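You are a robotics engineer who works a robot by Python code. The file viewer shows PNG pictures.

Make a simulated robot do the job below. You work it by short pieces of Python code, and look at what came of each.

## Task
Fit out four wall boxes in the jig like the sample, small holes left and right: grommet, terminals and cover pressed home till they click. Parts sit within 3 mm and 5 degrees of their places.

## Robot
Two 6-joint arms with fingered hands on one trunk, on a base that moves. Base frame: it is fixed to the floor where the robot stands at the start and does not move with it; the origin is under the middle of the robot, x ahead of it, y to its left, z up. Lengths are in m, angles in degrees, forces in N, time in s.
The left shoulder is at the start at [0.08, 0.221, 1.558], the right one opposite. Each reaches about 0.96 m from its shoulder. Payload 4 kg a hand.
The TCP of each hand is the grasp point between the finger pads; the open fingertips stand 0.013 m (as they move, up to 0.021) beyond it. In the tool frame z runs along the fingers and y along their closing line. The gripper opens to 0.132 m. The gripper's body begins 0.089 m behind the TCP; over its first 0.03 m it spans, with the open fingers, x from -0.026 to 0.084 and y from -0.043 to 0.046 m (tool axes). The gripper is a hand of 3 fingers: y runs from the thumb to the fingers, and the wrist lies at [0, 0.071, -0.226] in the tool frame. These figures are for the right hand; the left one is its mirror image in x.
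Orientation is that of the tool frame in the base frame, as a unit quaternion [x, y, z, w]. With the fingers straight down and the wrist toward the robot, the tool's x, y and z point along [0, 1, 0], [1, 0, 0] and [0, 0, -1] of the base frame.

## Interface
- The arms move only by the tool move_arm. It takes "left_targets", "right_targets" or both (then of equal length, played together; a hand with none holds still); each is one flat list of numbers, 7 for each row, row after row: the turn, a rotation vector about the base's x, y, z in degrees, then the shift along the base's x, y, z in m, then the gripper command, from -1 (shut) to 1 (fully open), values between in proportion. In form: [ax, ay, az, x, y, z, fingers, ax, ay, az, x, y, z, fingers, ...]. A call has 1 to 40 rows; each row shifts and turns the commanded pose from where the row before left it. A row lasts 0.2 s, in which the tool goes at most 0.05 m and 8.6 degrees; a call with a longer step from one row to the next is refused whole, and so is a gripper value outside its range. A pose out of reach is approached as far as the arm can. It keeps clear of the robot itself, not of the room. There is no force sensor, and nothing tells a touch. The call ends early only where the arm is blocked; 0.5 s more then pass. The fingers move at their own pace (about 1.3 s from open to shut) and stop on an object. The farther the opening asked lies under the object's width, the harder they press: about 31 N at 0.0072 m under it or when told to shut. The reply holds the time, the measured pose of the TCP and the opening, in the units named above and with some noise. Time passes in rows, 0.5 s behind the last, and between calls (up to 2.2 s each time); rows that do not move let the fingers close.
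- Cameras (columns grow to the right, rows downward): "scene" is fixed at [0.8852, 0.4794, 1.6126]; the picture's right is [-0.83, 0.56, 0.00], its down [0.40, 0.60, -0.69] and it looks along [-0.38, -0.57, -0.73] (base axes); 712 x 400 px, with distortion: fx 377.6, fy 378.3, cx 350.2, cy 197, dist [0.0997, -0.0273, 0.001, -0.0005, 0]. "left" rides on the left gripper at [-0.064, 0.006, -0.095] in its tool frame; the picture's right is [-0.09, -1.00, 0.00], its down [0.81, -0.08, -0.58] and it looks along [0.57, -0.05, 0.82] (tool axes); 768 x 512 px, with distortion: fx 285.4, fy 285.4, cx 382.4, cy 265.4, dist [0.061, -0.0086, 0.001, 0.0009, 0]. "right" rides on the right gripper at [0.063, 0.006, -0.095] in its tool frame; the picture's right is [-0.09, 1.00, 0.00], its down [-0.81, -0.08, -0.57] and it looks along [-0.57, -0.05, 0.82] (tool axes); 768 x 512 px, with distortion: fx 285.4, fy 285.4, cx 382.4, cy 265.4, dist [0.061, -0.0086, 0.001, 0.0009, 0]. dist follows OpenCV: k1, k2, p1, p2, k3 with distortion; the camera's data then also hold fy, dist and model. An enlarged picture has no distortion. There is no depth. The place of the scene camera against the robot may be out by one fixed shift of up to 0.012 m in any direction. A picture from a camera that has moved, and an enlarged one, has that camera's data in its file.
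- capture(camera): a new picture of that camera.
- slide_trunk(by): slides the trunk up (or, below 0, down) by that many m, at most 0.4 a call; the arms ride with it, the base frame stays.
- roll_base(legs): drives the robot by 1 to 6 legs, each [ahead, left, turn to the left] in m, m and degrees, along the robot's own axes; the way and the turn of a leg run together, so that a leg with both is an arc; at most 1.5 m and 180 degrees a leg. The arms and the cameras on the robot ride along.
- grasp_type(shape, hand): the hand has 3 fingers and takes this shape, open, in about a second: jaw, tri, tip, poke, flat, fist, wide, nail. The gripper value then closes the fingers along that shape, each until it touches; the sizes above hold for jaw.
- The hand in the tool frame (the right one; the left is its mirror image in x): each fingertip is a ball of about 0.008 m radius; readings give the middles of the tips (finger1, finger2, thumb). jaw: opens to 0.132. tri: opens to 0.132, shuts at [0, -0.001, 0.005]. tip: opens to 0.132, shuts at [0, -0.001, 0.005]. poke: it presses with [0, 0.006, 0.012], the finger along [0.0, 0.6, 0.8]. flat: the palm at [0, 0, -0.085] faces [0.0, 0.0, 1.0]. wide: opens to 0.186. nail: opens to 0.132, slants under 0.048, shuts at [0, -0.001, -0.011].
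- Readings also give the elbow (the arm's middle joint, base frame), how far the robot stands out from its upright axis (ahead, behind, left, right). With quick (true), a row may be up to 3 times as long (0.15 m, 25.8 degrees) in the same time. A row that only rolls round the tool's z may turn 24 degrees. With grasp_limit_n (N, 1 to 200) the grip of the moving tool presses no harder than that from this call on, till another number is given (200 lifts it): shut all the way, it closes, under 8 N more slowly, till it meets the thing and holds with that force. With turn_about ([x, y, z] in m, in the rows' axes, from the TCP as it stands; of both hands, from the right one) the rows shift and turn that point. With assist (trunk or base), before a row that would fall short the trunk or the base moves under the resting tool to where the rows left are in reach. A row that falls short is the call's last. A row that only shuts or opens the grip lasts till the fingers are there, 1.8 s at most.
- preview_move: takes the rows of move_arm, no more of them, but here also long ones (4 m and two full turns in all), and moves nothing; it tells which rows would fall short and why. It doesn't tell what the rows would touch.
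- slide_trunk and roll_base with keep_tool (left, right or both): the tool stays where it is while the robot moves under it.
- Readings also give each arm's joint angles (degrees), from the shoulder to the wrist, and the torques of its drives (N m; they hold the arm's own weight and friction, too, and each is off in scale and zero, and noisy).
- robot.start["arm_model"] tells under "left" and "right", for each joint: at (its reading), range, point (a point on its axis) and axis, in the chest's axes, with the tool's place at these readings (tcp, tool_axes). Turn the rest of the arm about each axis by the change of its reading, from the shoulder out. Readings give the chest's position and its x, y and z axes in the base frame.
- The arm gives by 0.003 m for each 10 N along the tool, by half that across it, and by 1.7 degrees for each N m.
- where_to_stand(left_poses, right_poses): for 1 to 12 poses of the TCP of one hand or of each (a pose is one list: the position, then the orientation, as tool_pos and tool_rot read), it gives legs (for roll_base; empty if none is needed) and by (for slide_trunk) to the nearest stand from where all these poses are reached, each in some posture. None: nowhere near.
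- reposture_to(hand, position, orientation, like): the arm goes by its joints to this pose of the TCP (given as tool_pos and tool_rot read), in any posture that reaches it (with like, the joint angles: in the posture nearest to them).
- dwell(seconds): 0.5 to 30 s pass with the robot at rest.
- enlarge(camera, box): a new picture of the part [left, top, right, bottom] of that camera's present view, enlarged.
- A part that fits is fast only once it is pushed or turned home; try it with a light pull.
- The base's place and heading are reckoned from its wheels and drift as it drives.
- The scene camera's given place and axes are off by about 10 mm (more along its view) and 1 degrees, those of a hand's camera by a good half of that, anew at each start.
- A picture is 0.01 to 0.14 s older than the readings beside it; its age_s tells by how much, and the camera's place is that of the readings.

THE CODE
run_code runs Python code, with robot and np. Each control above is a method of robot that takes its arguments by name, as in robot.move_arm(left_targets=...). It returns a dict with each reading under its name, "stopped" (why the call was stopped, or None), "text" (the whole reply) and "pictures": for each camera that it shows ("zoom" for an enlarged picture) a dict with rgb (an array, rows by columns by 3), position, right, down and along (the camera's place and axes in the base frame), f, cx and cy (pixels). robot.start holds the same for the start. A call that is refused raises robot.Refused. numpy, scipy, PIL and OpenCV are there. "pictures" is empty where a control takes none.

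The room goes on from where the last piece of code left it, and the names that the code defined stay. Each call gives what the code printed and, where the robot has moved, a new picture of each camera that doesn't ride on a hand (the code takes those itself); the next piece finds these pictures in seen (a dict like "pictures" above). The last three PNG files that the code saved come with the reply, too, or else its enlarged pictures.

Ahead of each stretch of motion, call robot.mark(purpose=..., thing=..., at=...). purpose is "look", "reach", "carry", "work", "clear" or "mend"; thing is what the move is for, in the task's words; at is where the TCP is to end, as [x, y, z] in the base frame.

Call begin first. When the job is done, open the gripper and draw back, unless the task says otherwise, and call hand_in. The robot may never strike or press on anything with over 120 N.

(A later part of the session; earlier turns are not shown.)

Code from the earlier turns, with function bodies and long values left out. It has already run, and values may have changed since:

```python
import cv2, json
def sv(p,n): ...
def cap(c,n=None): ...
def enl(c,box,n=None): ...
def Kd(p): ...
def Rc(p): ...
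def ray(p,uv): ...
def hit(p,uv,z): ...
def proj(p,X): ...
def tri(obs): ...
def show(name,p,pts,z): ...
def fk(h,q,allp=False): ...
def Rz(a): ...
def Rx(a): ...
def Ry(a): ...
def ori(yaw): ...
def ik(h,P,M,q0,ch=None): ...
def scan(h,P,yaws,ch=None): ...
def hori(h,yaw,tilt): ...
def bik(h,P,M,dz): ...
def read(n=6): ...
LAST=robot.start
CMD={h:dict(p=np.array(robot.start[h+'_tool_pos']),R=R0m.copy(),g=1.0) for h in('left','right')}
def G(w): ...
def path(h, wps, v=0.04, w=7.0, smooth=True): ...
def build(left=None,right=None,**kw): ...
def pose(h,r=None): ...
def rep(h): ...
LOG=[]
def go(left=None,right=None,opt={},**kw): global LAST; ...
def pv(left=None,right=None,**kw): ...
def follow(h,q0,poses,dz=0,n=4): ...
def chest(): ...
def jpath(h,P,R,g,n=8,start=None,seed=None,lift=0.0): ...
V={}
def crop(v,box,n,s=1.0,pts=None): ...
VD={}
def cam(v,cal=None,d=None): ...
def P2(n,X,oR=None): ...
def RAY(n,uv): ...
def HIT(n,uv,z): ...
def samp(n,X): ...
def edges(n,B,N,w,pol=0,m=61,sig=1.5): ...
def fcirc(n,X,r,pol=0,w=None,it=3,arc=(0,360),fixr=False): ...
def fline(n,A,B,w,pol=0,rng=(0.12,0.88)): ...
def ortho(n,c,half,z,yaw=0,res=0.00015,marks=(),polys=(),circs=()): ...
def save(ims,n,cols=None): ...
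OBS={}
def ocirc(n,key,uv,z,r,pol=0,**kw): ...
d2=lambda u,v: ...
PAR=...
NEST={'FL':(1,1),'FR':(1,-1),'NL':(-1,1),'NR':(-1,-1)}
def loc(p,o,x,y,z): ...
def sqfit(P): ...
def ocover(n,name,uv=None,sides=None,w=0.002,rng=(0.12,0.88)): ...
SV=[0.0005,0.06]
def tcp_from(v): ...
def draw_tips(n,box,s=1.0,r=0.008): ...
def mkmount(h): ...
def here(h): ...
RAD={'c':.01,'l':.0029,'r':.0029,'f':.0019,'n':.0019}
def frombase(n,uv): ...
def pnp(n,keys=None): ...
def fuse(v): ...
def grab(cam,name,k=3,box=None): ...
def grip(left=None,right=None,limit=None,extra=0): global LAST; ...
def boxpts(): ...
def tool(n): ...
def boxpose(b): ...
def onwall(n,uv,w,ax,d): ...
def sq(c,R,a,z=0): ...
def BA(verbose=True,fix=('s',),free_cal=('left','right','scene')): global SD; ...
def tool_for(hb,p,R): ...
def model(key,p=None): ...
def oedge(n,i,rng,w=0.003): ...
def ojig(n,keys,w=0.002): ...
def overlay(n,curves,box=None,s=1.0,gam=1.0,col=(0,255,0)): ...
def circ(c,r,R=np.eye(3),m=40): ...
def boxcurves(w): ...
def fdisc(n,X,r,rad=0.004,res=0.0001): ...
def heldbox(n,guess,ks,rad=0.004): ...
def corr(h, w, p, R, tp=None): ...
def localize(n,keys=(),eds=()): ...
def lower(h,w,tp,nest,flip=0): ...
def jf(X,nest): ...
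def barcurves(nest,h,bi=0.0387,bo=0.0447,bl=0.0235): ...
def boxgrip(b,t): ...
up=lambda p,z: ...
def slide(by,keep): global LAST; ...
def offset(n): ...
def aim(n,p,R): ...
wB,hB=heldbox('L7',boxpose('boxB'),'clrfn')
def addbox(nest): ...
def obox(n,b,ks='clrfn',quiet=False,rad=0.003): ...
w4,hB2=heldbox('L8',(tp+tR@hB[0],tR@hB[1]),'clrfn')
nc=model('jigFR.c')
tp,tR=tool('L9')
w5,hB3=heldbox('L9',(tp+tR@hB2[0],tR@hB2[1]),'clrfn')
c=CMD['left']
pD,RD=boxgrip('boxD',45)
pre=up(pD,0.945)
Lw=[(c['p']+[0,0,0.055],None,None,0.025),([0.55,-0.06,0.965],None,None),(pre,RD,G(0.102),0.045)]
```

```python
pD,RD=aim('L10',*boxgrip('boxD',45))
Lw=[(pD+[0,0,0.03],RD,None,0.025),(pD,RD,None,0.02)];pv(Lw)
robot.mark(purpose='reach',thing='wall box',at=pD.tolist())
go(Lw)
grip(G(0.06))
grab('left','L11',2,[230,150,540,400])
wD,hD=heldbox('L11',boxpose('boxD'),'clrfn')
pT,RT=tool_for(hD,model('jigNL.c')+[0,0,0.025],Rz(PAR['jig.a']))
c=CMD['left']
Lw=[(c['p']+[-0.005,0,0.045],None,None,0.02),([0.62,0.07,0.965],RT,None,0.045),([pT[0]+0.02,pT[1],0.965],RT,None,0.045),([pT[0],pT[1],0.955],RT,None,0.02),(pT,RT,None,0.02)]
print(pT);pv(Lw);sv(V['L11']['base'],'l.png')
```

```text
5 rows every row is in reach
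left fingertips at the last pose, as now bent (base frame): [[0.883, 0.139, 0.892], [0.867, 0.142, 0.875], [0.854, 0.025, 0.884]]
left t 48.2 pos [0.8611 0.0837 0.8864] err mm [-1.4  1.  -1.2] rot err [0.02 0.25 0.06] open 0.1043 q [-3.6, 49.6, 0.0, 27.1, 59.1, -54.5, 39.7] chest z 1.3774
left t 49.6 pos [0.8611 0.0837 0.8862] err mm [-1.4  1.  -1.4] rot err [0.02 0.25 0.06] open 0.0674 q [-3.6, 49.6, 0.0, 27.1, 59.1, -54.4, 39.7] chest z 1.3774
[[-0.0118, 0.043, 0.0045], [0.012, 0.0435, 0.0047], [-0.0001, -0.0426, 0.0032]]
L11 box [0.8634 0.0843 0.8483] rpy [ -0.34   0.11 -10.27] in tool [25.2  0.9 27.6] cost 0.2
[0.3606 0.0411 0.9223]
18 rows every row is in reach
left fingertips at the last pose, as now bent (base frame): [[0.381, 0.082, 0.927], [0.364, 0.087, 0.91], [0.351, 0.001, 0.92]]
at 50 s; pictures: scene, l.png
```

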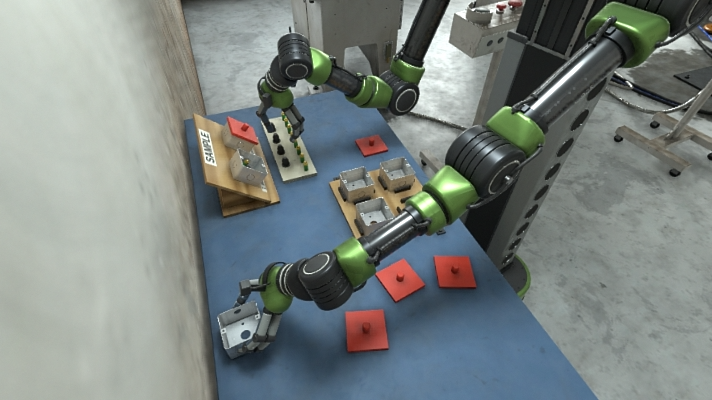

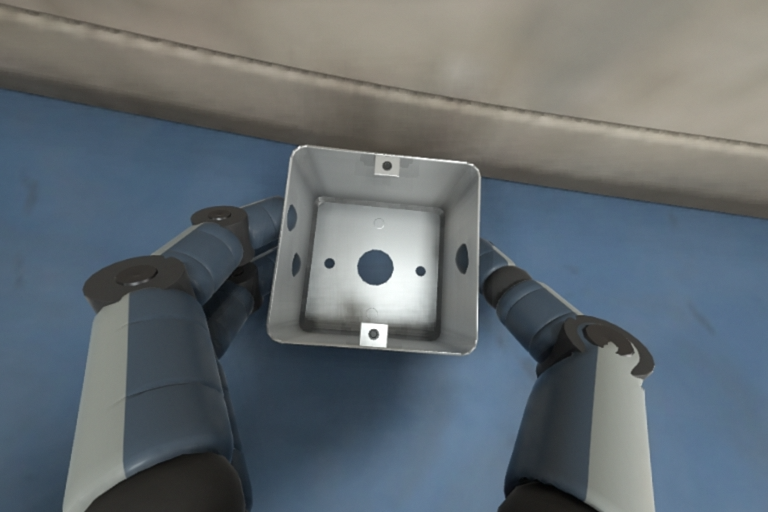

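```python
robot.mark(purpose='carry',thing='wall box',at=pT.tolist())
go(Lw)
grab('left','L12',3);crop(V['L12'],[0,0,9999,9999],'l.png',0.5)
```

```text
left t 54.4 pos [0.3604 0.0435 0.9221] err mm [-0.2  2.4 -0.2] rot err [ 0.14 -0.12  0.11] open 0.0673 q [-27.7, -35.3, 0.0, 137.0, 35.8, -56.1, 79.3] chest z 1.3775
at 54 s; pictures: scene, l.png
```

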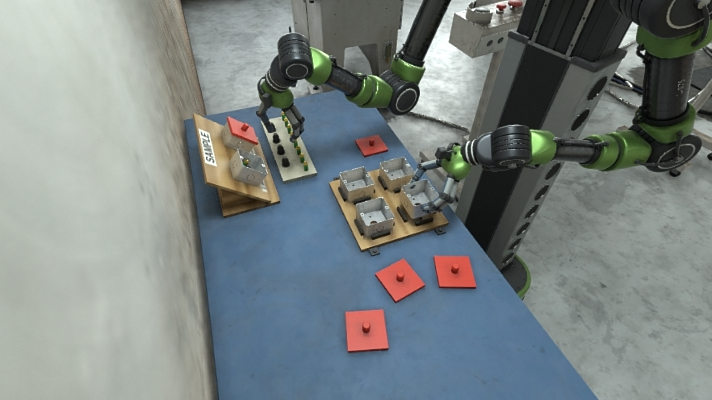

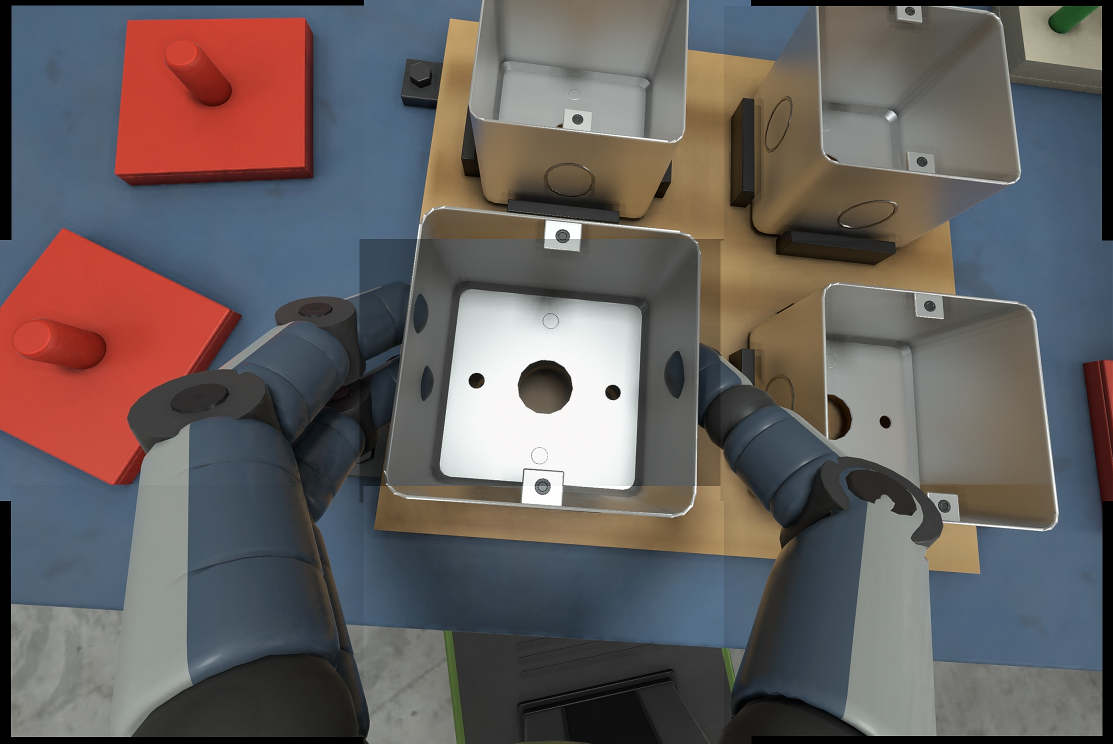

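```python
addbox('FR')
obox('L12','bxjFL','n');obox('L12','bxjNR','rfn');obox('L12','bxjFR','fn')
oedge('L12',2,(0.03,0.6));oedge('L12',1,(0.05,0.4));oedge('L12',0,(0.42,0.52))
ocover('L12','cov2');ocover('L12','cov3',sides=[1,2],rng=(0.2,0.6)) if False else None
BA(False);print(VD['L12'])
tp,tR=tool('L12');w4,hD2=heldbox('L12',(tp+tR@hD[0],tR@hD[1]),'clrfn')
print('offset mm',jf(w4[0],'NL'),[jf(model('bxj'+k+'.c'),k) for k in('FL','NR','FR')])
```

```text
L12 bxjFL n r 1.99 e 0.03 [0.6 0.1] 
L12 bxjNR r r 2.65 e 0.08 [ 0.8 -0.2] 
L12 bxjNR f r 2.00 e 0.04 [ 0.8 -0.1] 
L12 bxjNR n r 2.00 e 0.03 [ 0.8 -0.1] 
L12 bxjFR f r 2.03 e 0.06 [ 0.8 -0.9] 
L12 bxjFR n r 2.01 e 0.04 [ 0.7 -0.9] 
L12 edge 2 0.014
L12 edge 1 0.019
L12 edge 0 0.054
L12 cov2 0 0.059; L12 cov2 1 0.036; cost 50.0 n 443 157
left rot [ 0.    0.27 -0.12] +- [0.03 0.03 0.06] shift [ 0.1  1.4 -5. ] +- [0.4 0.4 0.7]
right rot [ 0.2  -0.89  0.5 ] +- [0.05 0.06 0.06] shift [ 1.6 -0.8  0.2] +- [0.4 0.5 0.6]
scene rot [0.13 0.26 0.93] +- [0.05 0.07 0.05] shift [13.5  3.1  0.7] +- [1.3 1.2 0.9]
big []
[-0.0002 -0.0015  0.0004  0.0001  0.0006 -0.0003]
L12 box [0.3615 0.044  0.884 ] rpy [  0.02  -0.26 -13.9 ] in tool [25.2  0.8 27.9] cost 1.4
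offset mm [-1.6  1.8 23.9] [array([ 0.2, -0.7,  0.4]), array([0.5, 0.5, 0.4]), array([ 0. , -0.8,  0.4])]
at 54 s; pictures: none, as the robot has not moved
```

```python
SV[1]=0.09
lower('left',w4,tp,'NL')
grab('left','L13',3)
obox('L13','bxjFL','n');obox('L13','bxjNR','f');obox('L13','bxjFR','n');oedge('L13',2,(0.03,0.5));oedge('L13',1,(0.15,0.4))
VD['L13']=pnp('L13')
tp,tR=tool('L13');w5,hD3=heldbox('L13',(tp+tR@hD2[0],tR@hD2[1]),'clrfn')
print('offset mm',jf(w5[0],'NL'))
crop(V['L13'],[0,0,9999,9999],'l.png',0.4)
```

```text
left t 56.0 pos [0.3597 0.0408 0.8996] err mm [-2.1  1.9  0.6] rot err [-0.01 -0.26  0.04] open 0.0673 q [-28.0, -35.2, 0.0, 133.2, 37.4, -53.1, 76.6] chest z 1.3775
L13 bxjFL n r 2.00 e 0.03 [0.2 0.5] 
L13 bxjNR f r 2.01 e 0.05 [0.5 0.6] 
L13 bxjFR n r 2.03 e 0.05 [0.3 0.8] 
L13 edge 2 0.008
L13 edge 1 0.02
L13 pose corr (base) mm [-0.2 -0.   0.1] deg [-0.1   0.01 -0.12] cost 1.4
L13 box [0.3623 0.0412 0.8613] rpy [  0.06  -0.5  -14.25] in tool [25.1  0.8 28.1] cost 1.1
offset mm [-0.1 -0.7  1.3]
at 56 s; pictures: scene, l.png
```

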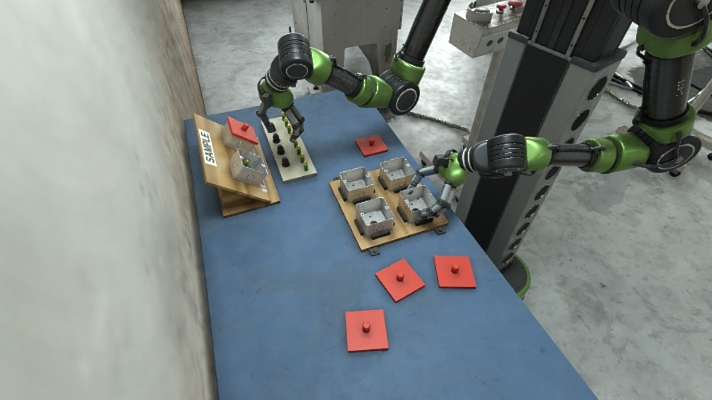

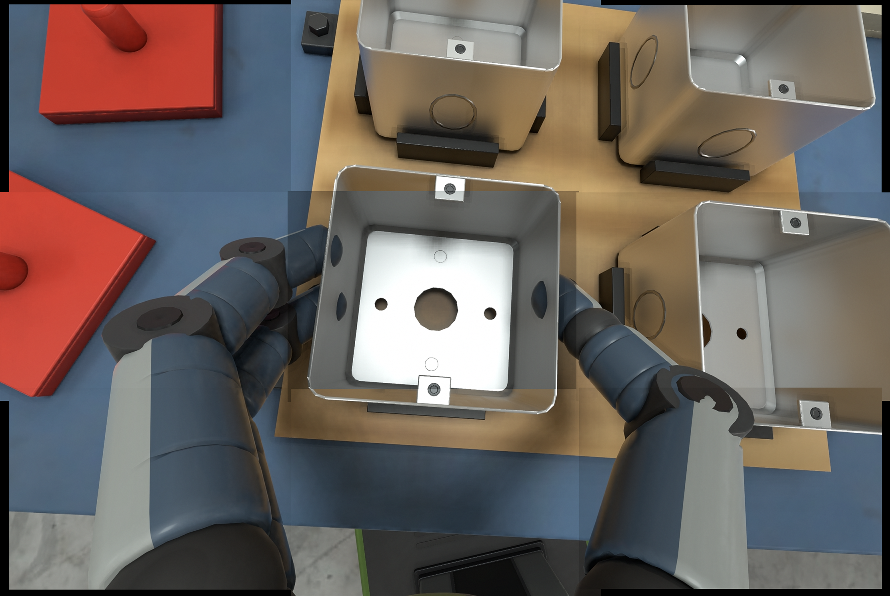

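```python
c=CMD['left']
Rwait=ori(135)@Ry(15);pw=np.array([0.65,0.215,0.99]);print(Rwait[:,2])
print(follow('left',LAST['left_joint angles'],[(c['p']+[0,0,0.06],c['R']),([0.45,0.13,0.98],hori('left',0,30)),(pw,Rwait)],dz=-0.18),bik('left',pw,Rwait,0))
Lw=[(c['p']+[0,0,0.055],None,None,0.025),([0.45,0.13,0.985],hori('left',0,30),None),(pw,Rwait,G(0.09))]
pv(Lw)
```

```text
[-0.183  -0.183  -0.9659]
(np.float64(0.0), np.float64(4.5), 101, [[-28, -33, 0, 142, 34, -63, 84], [-4, -12, 0, 138, 38, -93, 97], [9, 34, 0, 82, 40, -97, 144]]) (array([  8.7086,  31.1931,   0.    ,  56.7398,  40.8935, -75.788 , 125.7345]), np.float64(2.3590983386054206e-10))
17 rows every row is in reach
left fingertips at the last pose, as now bent (base frame): [[0.625, 0.254, 0.982], [0.608, 0.239, 0.988], [0.678, 0.186, 0.987]]
at 56 s; pictures: scene
```

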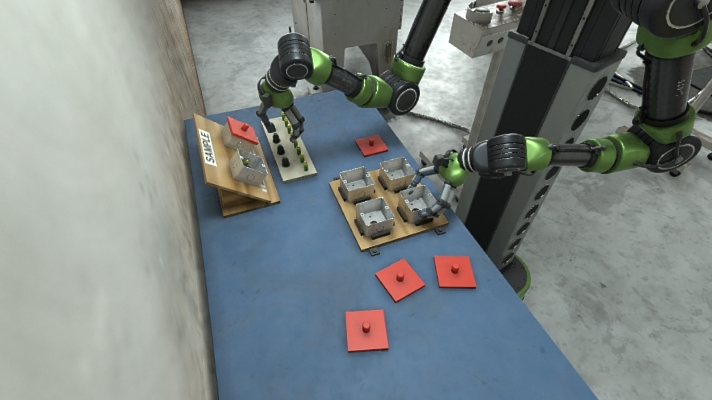

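```python
pw=np.array([0.64,0.25,0.99])
robot.mark(purpose='clear',thing='wall box',at=pw.tolist())
grip(G(0.088))
Lw=[(c['p']+[0,0,0.055],None,None,0.025),([0.45,0.14,0.985],hori('left',0,30),None),(pw,Rwait,G(0.09))]
go(Lw)
robot.mark(purpose='reach',thing='grommet',at=CMD['right']['p'].tolist())
slide(0.18,'both')
grab('left','L14',3);crop(V['L14'],[0,0,9999,9999],'l.png',0.5)
grab('right','R7',3);grab('scene','S2',5,[250,100,470,260]);crop(V['S2'],[0,0,9999,9999],'s.png',1)
```

```text
left t 57.1 pos [0.3595 0.0403 0.8996] err mm [-2.3  1.4  0.6] rot err [-0.01 -0.26  0.04] open 0.0894 q [-28.0, -35.2, 0.0, 133.2, 37.4, -53.2, 76.5] chest z 1.3775
[[-0.0124, 0.051, 0.0051], [0.0128, 0.0519, 0.0049], [-0.0001, -0.0539, 0.0041]]
left t 61.0 pos [0.6367 0.2517 0.9895] err mm [-3.3  1.7 -0.5] rot err [0.05 0.21 0.19] open 0.0904 q [12.6, 33.3, 0.0, 84.2, 41.3, -100.5, 142.1] chest z 1.3779
left t 64.2 pos [0.637  0.2512 0.9906] err mm [-3.   1.2  0.6] rot err [0.1  0.09 0.15] open 0.0904 q [12.6, 29.4, 0.0, 60.2, 41.3, -79.3, 123.7] chest z 1.5574
right t 64.2 pos [ 0.55   -0.3152  0.9793] err mm [ 0.   4.8 -0.7] rot err [ 0.03 -0.11  0.21] open 0.0593 q [4.6, 7.6, 0.0, 91.5, -32.5, -75.4, -124.0] chest z 1.5574
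at 64 s; pictures: scene, l.png, s.png
```

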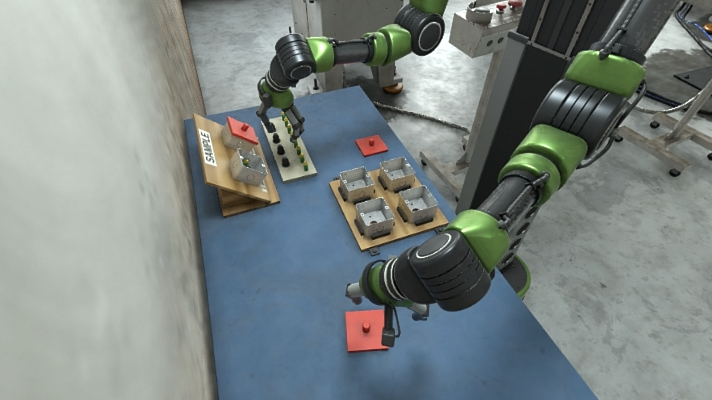

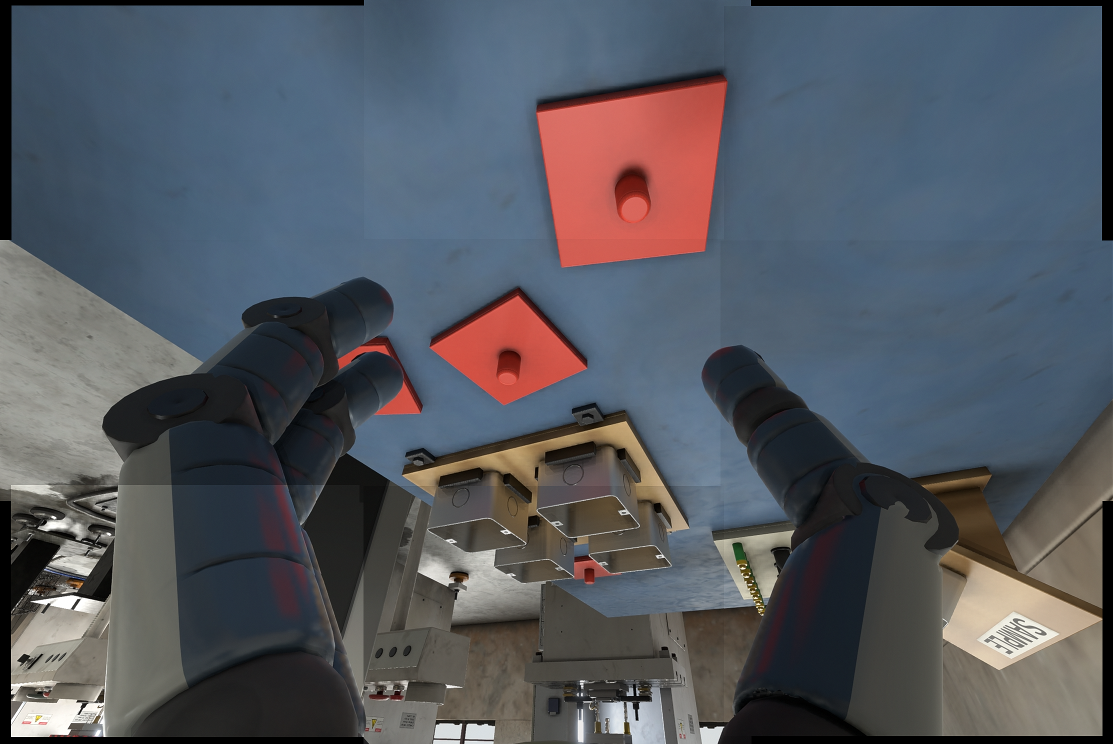

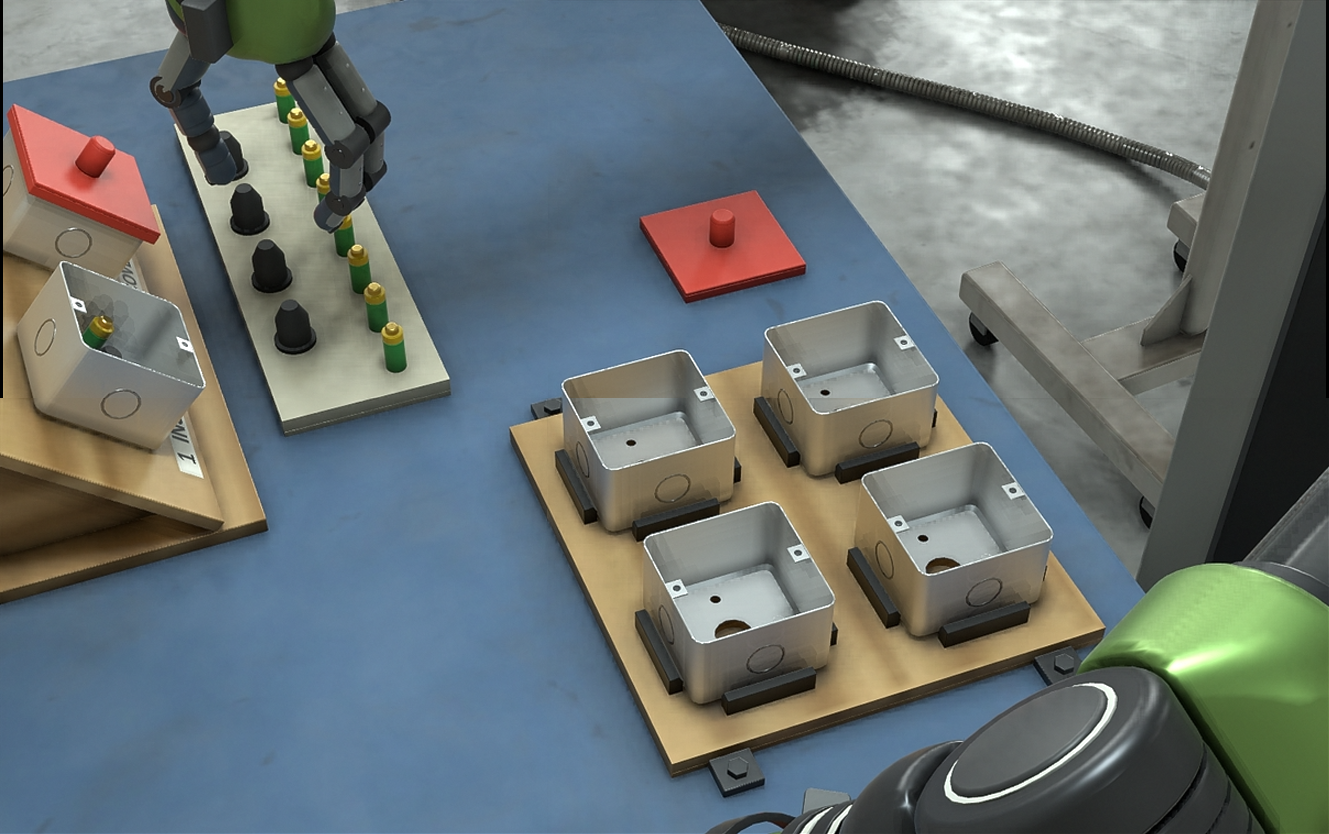

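```python
addbox('NL')
for k in NEST: obox('S2','bxj'+k,'fnr',quiet=True,rad=0.002)
ojig('R7',['FR.r']) if False else None
oedge('R7',3,(0.6,0.97));oedge('R7',0,(0.03,0.4));oedge('R6',3,(0.6,0.97));oedge('R6',0,(0.03,0.4))
oedge('S2',3,(0.78,0.88));oedge('S2',2,(0.05,0.3))
ocover('S2','cov4');ocover('L14','cov1');ocover('L14','cov2')
for k in ('FL','NL'): obox('L14','bxj'+k,'fn',rad=0.002) if False else None
oedge('L14',2,(0.03,0.1)) if False else None
BA(False);print([(k,jf(model('bxj'+k+'.c'),k),round(PAR['bxj'+k+'.a'],2)) for k in NEST])
def cg(n,box,s,gam=0.6):
    v=V[n];im=cv2.resize(v['rgb'][box[1]:box[3],box[0]:box[2]],None,fx=s,fy=s,interpolation=cv2.INTER_CUBIC);return (255*(im/255.)**gam).astype(np.uint8)
save(cg('R7',[800,160,1500,620],2),'a.png');save(cg('L8',[1680,0,2220,400],2.5),'b.png');save(cg('S2',[200,160,460,400],4),'c.png')
```

```text
S2 bxjFL f r 1.91 e 0.13 [-0.   0.1] DROPPED
S2 bxjFR f r 1.88 e 0.13 [-0.2 -0.2] DROPPED
S2 bxjFR n r 1.87 e 0.15 [0.1 0.3] DROPPED
S2 bxjNL f r 1.95 e 0.12 [-0.6 -0.7] DROPPED
S2 bxjNL r r 2.54 e 0.11 [-0.6 -0.7] DROPPED
S2 bxjNR f r 1.82 e 0.13 [0.1 0.2] DROPPED
S2 bxjNR r r 2.47 e 0.13 [0.  0.1] DROPPED
R7 edge 3 0.016
R7 edge 0 0.014
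R6 edge 3 0.015
R6 edge 0 0.011
S2 edge 3 0.479
S2 edge 2 0.077
S2 cov4 2 0.075; S2 cov4 3 0.204; L14 cov1 0 0.047; L14 cov1 2 0.041; L14 cov1 3 0.032; L14 cov2 2 0.05; L14 cov2 3 0.023; cost 62.5 n 510 178
left rot [ 0.01  0.29 -0.11] +- [0.04 0.03 0.06] shift [ 0.3  1.4 -5.6] +- [0.4 0.4 0.6]
right rot [ 0.19 -0.89  0.51] +- [0.06 0.06 0.07] shift [ 1.8 -0.6 -0.3] +- [0.4 0.5 0.6]
scene rot [0.11 0.29 0.92] +- [0.05 0.06 0.05] shift [12.9  2.3  0.7] +- [1.1 1.  0.8]
big [(('S2', 'edge.3'), [-1.2, -0.0])]
[('FL', array([ 0.2, -0.8,  0.5]), np.float64(-14.16)), ('FR', array([-0. , -0.8,  0.5]), np.float64(-14.06)), ('NL', array([-0.4, -0.6,  0.5]), np.float64(-13.63)), ('NR', array([0.5, 0.6, 0.5]), np.float64(-14.41))]
at 64 s; pictures: a.png, b.png, c.png
```

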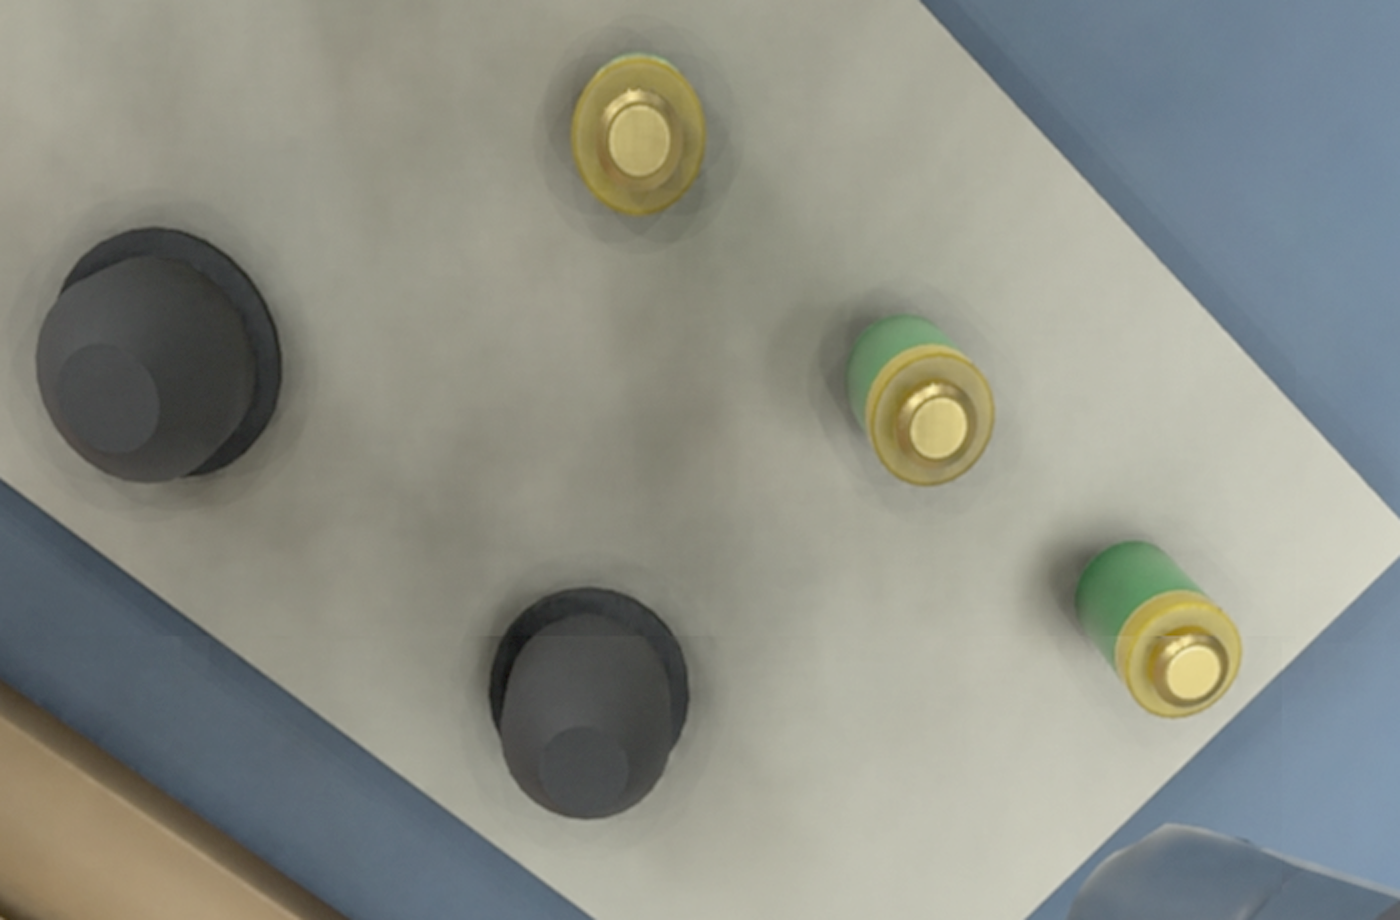

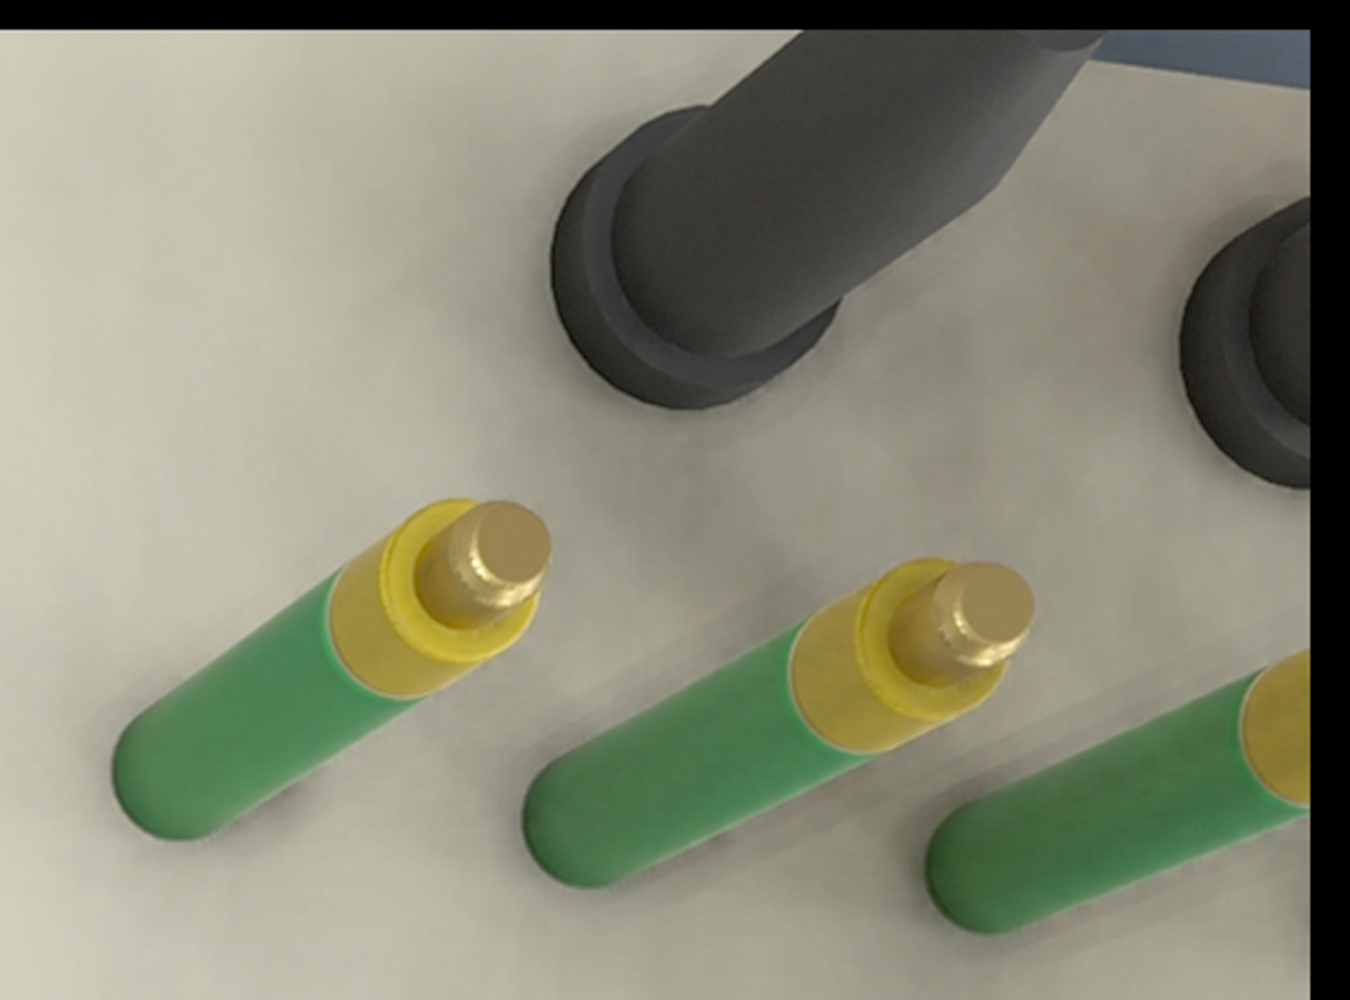

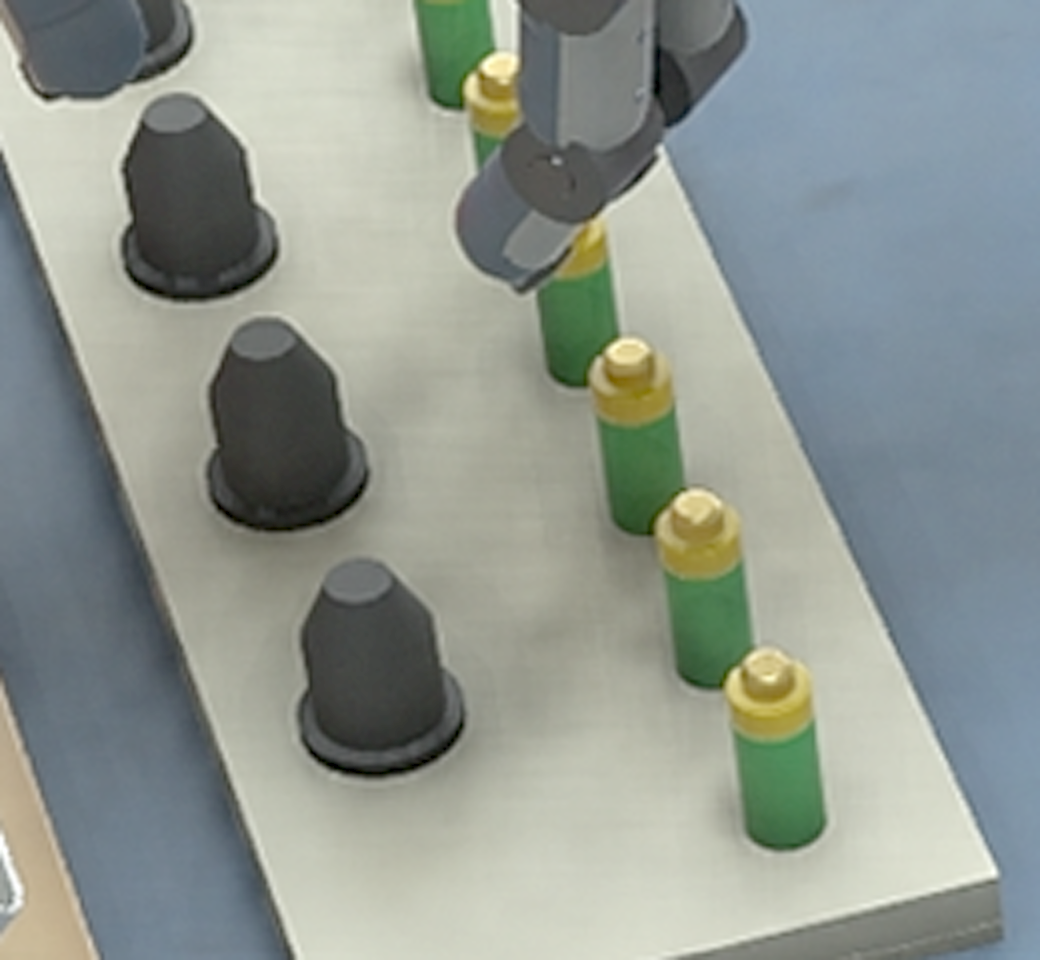

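```python
def TRI(obs):
    A_=np.zeros((3,3));b=np.zeros(3);rs=[]
    for n,uv in obs:
        o,v=RAY(n,uv);v=v/np.linalg.norm(v);w=(V[n]['f']/np.linalg.norm(o-[0.5,-0.2,0.88]))**2/1e7;M=(np.eye(3)-np.outer(v,v));A_+=w*M;b+=w*M@o;rs.append((o,M))
    X=np.linalg.solve(A_,b);return X,[round(float(np.linalg.norm(M@(X-o)))*1000,2) for o,M in rs]
uc=lambda uv,box,s:(np.array(uv)+.5)/s-.5+box
r7=lambda *u:('R7',uc(u,(800,160),2));l8=lambda *u:('L8',uc(u,(1680,0),2.5));s2=lambda *u:('S2',uc(u,(200,160),4))
T1=TRI([r7(1193,673),l8(512,544),s2(767,663)]);T2=TRI([r7(938,428),l8(998,604),s2(697,505)]);T3=TRI([r7(638,141),s2(628,352)])
G1=TRI([r7(583,769),s2(358,581)]);G2=TRI([r7(109,398),s2(264,339)])
print(T1,T2,T3,G1,G2,sep='\n');print('tray corner',TRI([s2(998,878),('R7',uc((1415,535),(800,160),2))]))
def profile(n,X,uv):
    # height of the point on the axis nearest the ray, and that distance
    o,v=RAY(n,uv);t=((X[:2]-o[:2])@v[:2])/(v[:2]@v[:2]);P=o+t*v;return round(P[2],4),round(np.linalg.norm(P[:2]-X[:2])*1000,2)
def sor(c,prof,R=np.eye(3)): return [circ(np.array(c)+R@[0,0,z],r,R) for z,r in prof]
print('term side',[profile('L8',T1[0],l8(*u)[1]) for u in[(270,622),(330,752),(395,697)]])
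print('grom side',[profile('L8',G1[0],l8(*u)[1]) for u in[(997,188),(850,290),(715,103)]],[profile('S2',G1[0],s2(*u)[1]) for u in[(302,640),(437,632),(298,722),(465,708),(322,585),(393,577)]])
print('ztab',PAR['zf'],PAR['zj'])
```

```text
(array([ 0.5184, -0.2646,  0.8928]), [0.06, 0.06, 0.16])
(array([ 0.5091, -0.3013,  0.8929]), [0.02, 0.06, 0.38])
(array([ 0.4999, -0.338 ,  0.8927]), [0.01, 0.02])
(array([ 0.5564, -0.3182,  0.8893]), [0.03, 0.12])
(array([ 0.5416, -0.3762,  0.8894]), [0.04, 0.16])
tray corner (array([ 0.4985, -0.237 ,  0.861 ]), [0.24, 0.06])
term side [(np.float64(0.8756), np.float64(5.88)), (np.float64(0.874), np.float64(5.69)), (np.float64(0.8805), np.float64(4.77))]
grom side [(np.float64(0.8813), np.float64(9.99)), (np.float64(0.8707), np.float64(10.03)), (np.float64(0.8704), np.float64(9.6))] [(np.float64(0.88), np.float64(9.61)), (np.float64(0.8775), np.float64(9.97)), (np.float64(0.8645), np.float64(12.34)), (np.float64(0.8622), np.float64(12.22)), (np.float64(0.8896), np.float64(5.34)), (np.float64(0.8891), np.float64(4.98))]
ztab 0.8489630913678667 0.8606650727677597
at 64 s; pictures: none, as the robot has not moved
```

```python
def intool(n,uv,x):
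    tp,tR=tool(n);o,v=RAY(n,uv);o=tR.T@(o-tp);v=tR.T@v;return ((o+v*(x-o[0])/v[0])*1000).round(1)
for n,f1,f2,t1,t2 in (('R1',(872,315),(978,421),(305,430),(178,540)),('R4',(802,314),(934,411),(362,424),(200,522)),('R6',(783,314),(917,408),(373,420),(212,522))):
    print(n,V[n]['read']['right_opening'],V[n]['read']['right_fingertips'][0],[intool(n,d2(*f1),0.021),intool(n,d2(*f2),0.0225),intool(n,d2(*t1),0.008),intool(n,d2(*t2),0.011)])
zz=enl('scene',[272,88,325,152],'zz.png')
GP=[(0,.0127),(.003,.0127),(.003,.01),(.020,.01),(.0287,.005)];TP=[(0,.006),(.022,.006),(.028,.006),(.028,.0035),(.032,.0028)]
ztr=0.8606
g1=up(G1[0],ztr);t1=up(T1[0],ztr)
save([overlay('R7',sor(g1,GP)+sor(t1,TP),s=2,gam=.6)],'a.png');save([overlay('L8',sor(g1,GP)+sor(t1,TP),box=[1680,0,2220,400],s=2,gam=.6)],'b.png')
```

```text
R1 0.1101 [0.0128, 0.0627, 0.0049] [array([ 21. ,  64.6, -18.2]), array([ 22.5,  58.4, -51.4]), array([  8. , -54.6, -23.3]), array([ 11. , -59.4, -53.1])]
R4 0.068 [0.0125, 0.0431, 0.0047] [array([ 21. ,  52.8, -15.2]), array([ 22.5,  54.7, -48.9]), array([  8. , -41.6, -22.8]), array([ 11. , -58.1, -49.7])]
R6 0.0592 [0.013, 0.0376, 0.005] [array([ 21. ,  49.4, -14.4]), array([ 22.5,  53. , -48. ]), array([  8. , -39.6, -21.7]), array([ 11. , -55.9, -49.9])]
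at 64 s; pictures: zz.png, a.png, b.png
```

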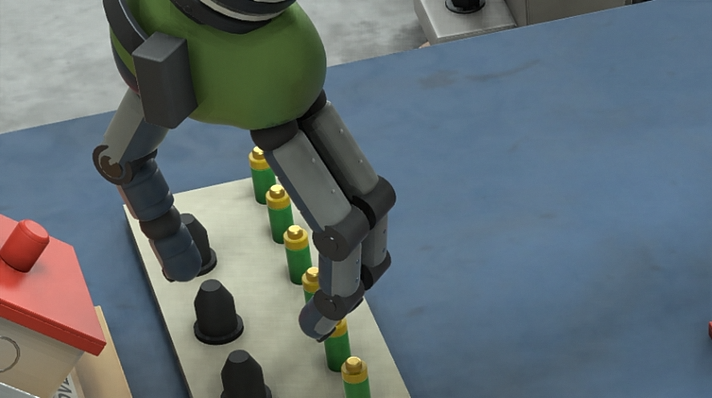

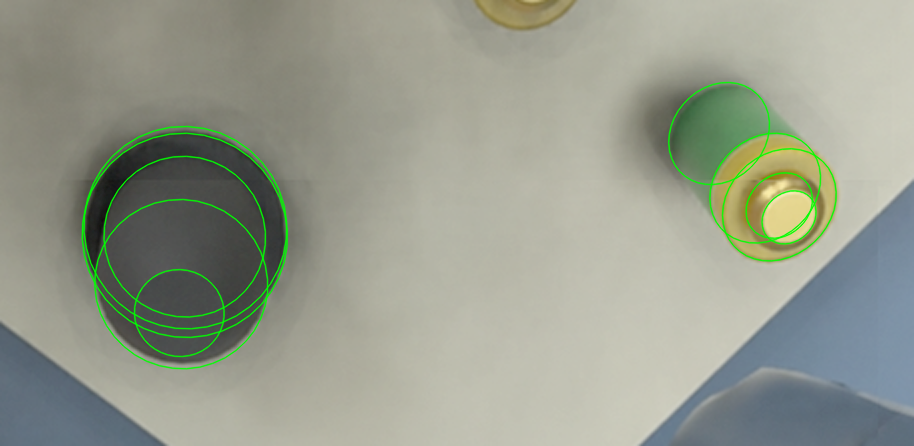

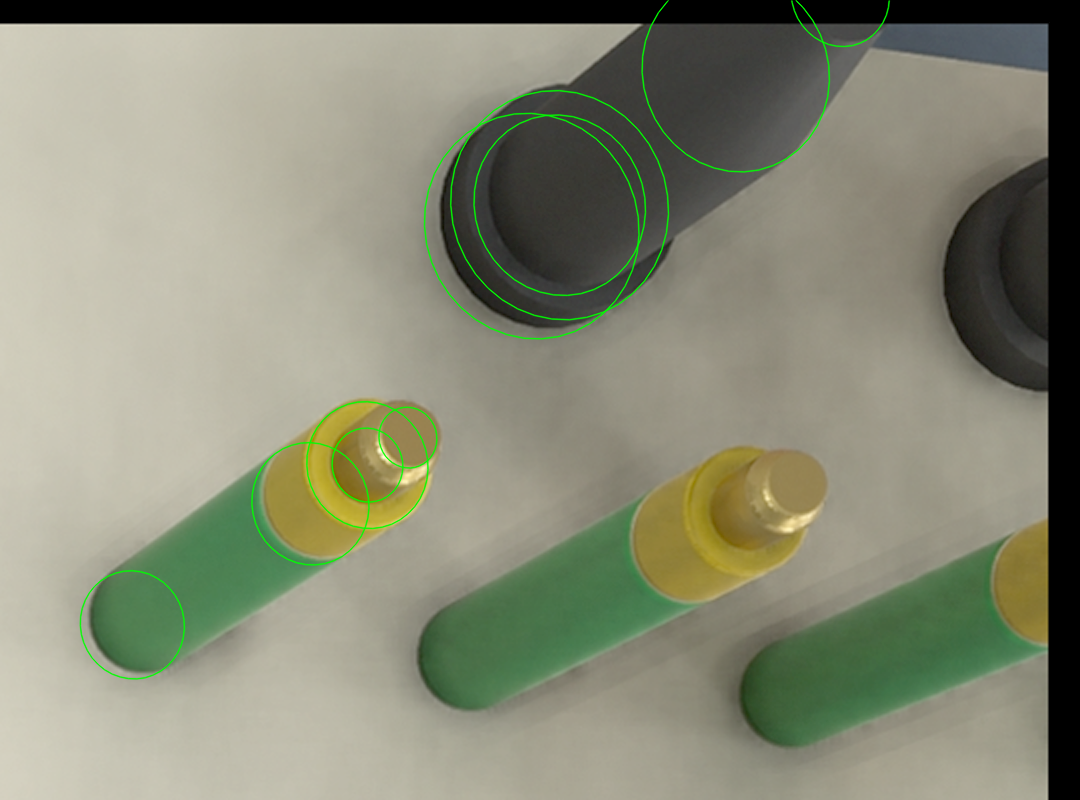

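```python
def shape(h,s):
    global LAST
    LAST=robot.grasp_type(shape=s,hand=h);CMD[h]['g']=1.0;LOG.append({k:v for k,v in LAST.items() if k!='pictures'});rep(h);print(LAST[h+'_shape'],LAST[h+'_fingertips'])
ztr=0.8616
robot.mark(purpose='reach',thing='grommet',at=[0.556,-0.318,0.88])
shape('right','tip')
sv(cap('right'),'r.png');zz=enl('scene',[250,70,335,160],'zz.png')
```

```text
right t 65.1 pos [ 0.5498 -0.3154  0.9797] err mm [-0.2  4.6 -0.3] rot err [ 0.03 -0.11  0.21] open 0.1301 q [4.6, 7.6, 0.0, 91.6, -32.5, -75.4, -124.1] chest z 1.5574
tip [[0.0115, 0.0733, 0.0056], [-0.0118, 0.0727, 0.0054], [-0.0003, -0.0745, 0.0044]]
at 65 s; pictures: scene, r.png, zz.png
```

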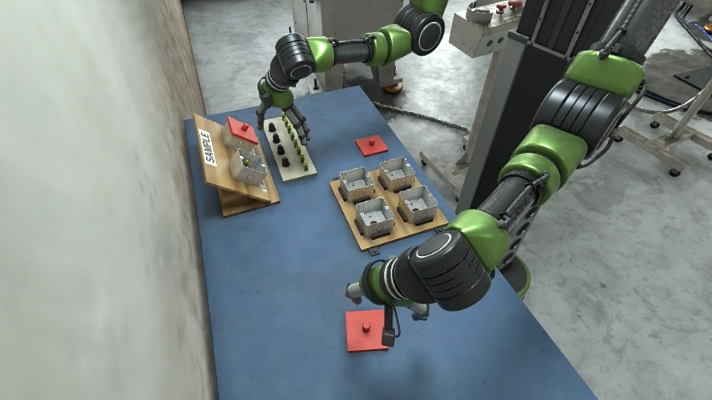

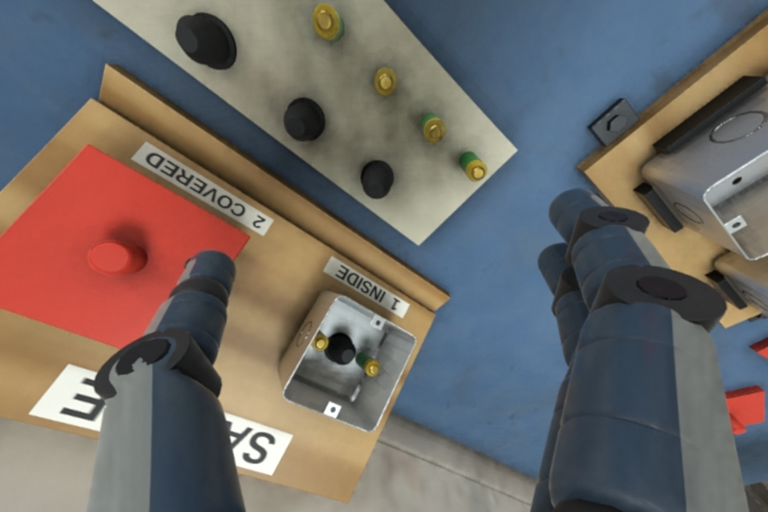

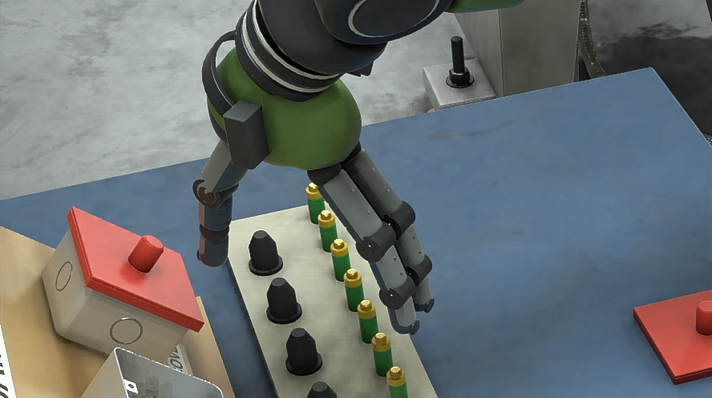

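```python
dp,dR=offset('R7');print(dp)
go(None,[(up(G1[0],0.925)-dp,None,G(0.028),0.012)]);print(LAST['right_fingertips'])
grab('right','R8',3);crop(V['R8'],[0,0,9999,9999],'r.png',0.5);zz=enl('scene',[250,90,325,175],'zz.png')
```

```text
[ 0.0007  0.0047 -0.0003]
right t 67.6 pos [ 0.5548 -0.3189  0.9265] err mm [-0.8  4.   1.2] rot err [ 0.03 -0.11  0.21] open 0.0271 q [5.0, 8.7, 0.0, 81.1, -34.1, -67.4, -119.0] chest z 1.5574
[[0.0119, 0.0214, 0.0051], [-0.0119, 0.021, 0.0045], [-0.0008, -0.0223, 0.0042]]
at 68 s; pictures: scene, r.png, zz.png
```

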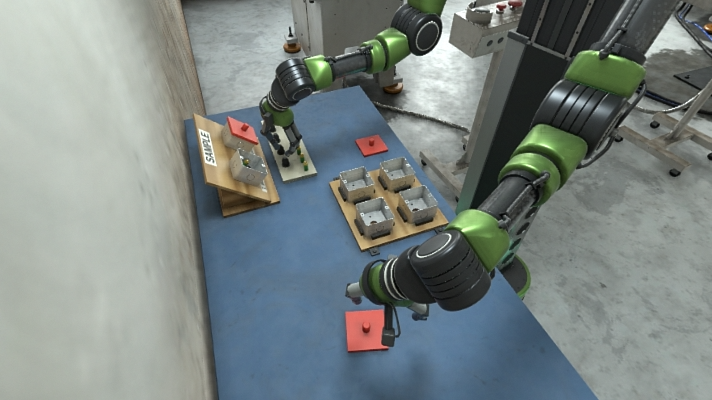

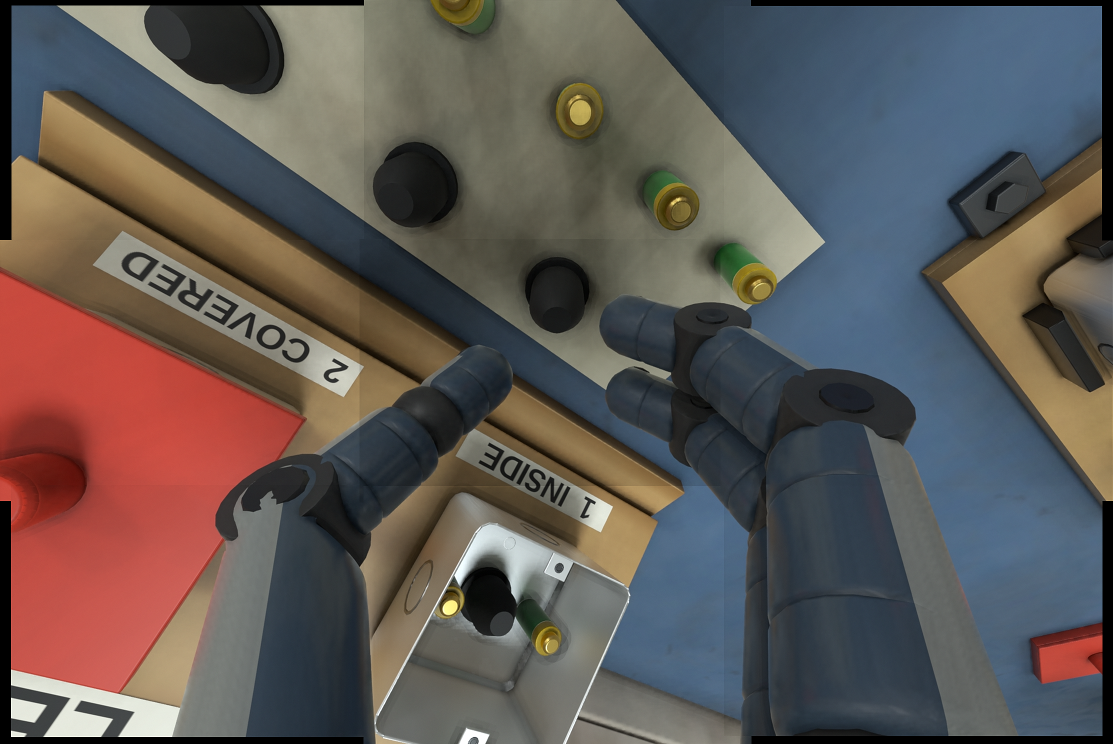

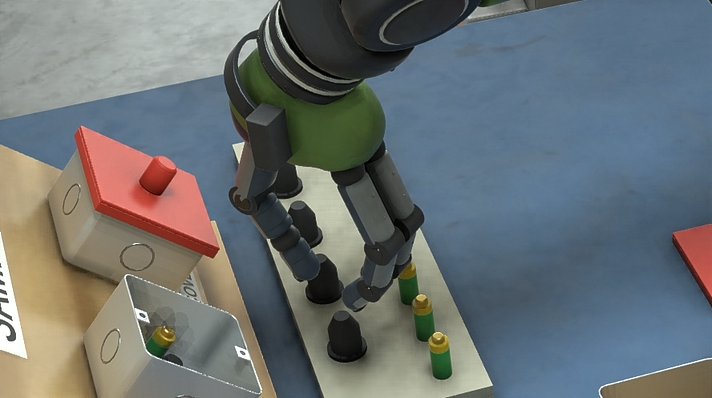

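```python
for k,X in (('ptT1',T1[0]),('ptT2',T2[0]),('ptT3',T3[0])): PAR.update({k+'.x':X[0],k+'.y':X[1],k+'.z':X[2]})
def opt(n,k,r=0.0028,pol=0):
    X0=model(k+'.p');X,rr,e=fcirc(n,X0,r,pol,w=0.0007);OBS[(n,k+'.p')]=P2(n,X);print(n,k,'r %.2f e %.2f'%(rr*1000,e),((X-X0)*1000).round(1)[:2])
for n,us in (('R8',[(760,290),(680,211),(581,112)]),):
    for k,u in zip(('ptT1','ptT2','ptT3'),us): print((HIT(n,d2(*u),0.8928)-model(k+'.p'))*1000)
oedge('R8',3,(0.78,0.97));oedge('R8',0,(0.02,0.2));VD['R8']=pnp('R8')
for n,f1,f2,t1,t2 in (('R8',(712,317),(846,399),(432,410),(275,490)),):
    for xx in (0.020,0.022,0.024): print(n,V[n]['read']['right_fingertips'][0],[intool(n,d2(*f1),xx-0.001),intool(n,d2(*f2),xx+0.001),intool(n,d2(*t1),xx-0.018),intool(n,d2(*t2),xx-0.011)])
grab('scene','S3',6,[245,100,325,165]);grab('left','L15',6,[470,330,590,420])
save(cg('S3',[0,0,9999,9999],2,0.7),'a.png');save(cg('R8',[400,540,1900,1200],0.9,0.6),'b.png');sv(V['L15'],'c.png')
```

```text
[-0.3409 -1.3526  0.0161]
[-0.2265 -0.9622 -0.0892]
[-0.421  -0.4966  0.0712]
R8 edge 3 0.019
R8 edge 0 0.005
R8 pose corr (base) mm [0.2 0.3 0.3] deg [-0.01 -0.04  0.  ] cost 0.2
R8 [0.0119, 0.0214, 0.0051] [array([19. , 36.9, -9. ]), array([ 21. ,  46.7, -43. ]), array([  2. , -30.3, -11.8]), array([  9. , -50.5, -41.7])]
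R8 [0.0119, 0.0214, 0.0051] [array([ 21. ,  35.6, -12.8]), array([ 23. ,  44.9, -45.5]), array([  4. , -29. , -14.5]), array([ 11. , -48.4, -43.6])]
R8 [0.0119, 0.0214, 0.0051] [array([ 23. ,  34.3, -16.6]), array([ 25. ,  43. , -47.9]), array([  6. , -27.8, -17.1]), array([ 13. , -46.3, -45.6])]
at 68 s; pictures: a.png, b.png, c.png
```

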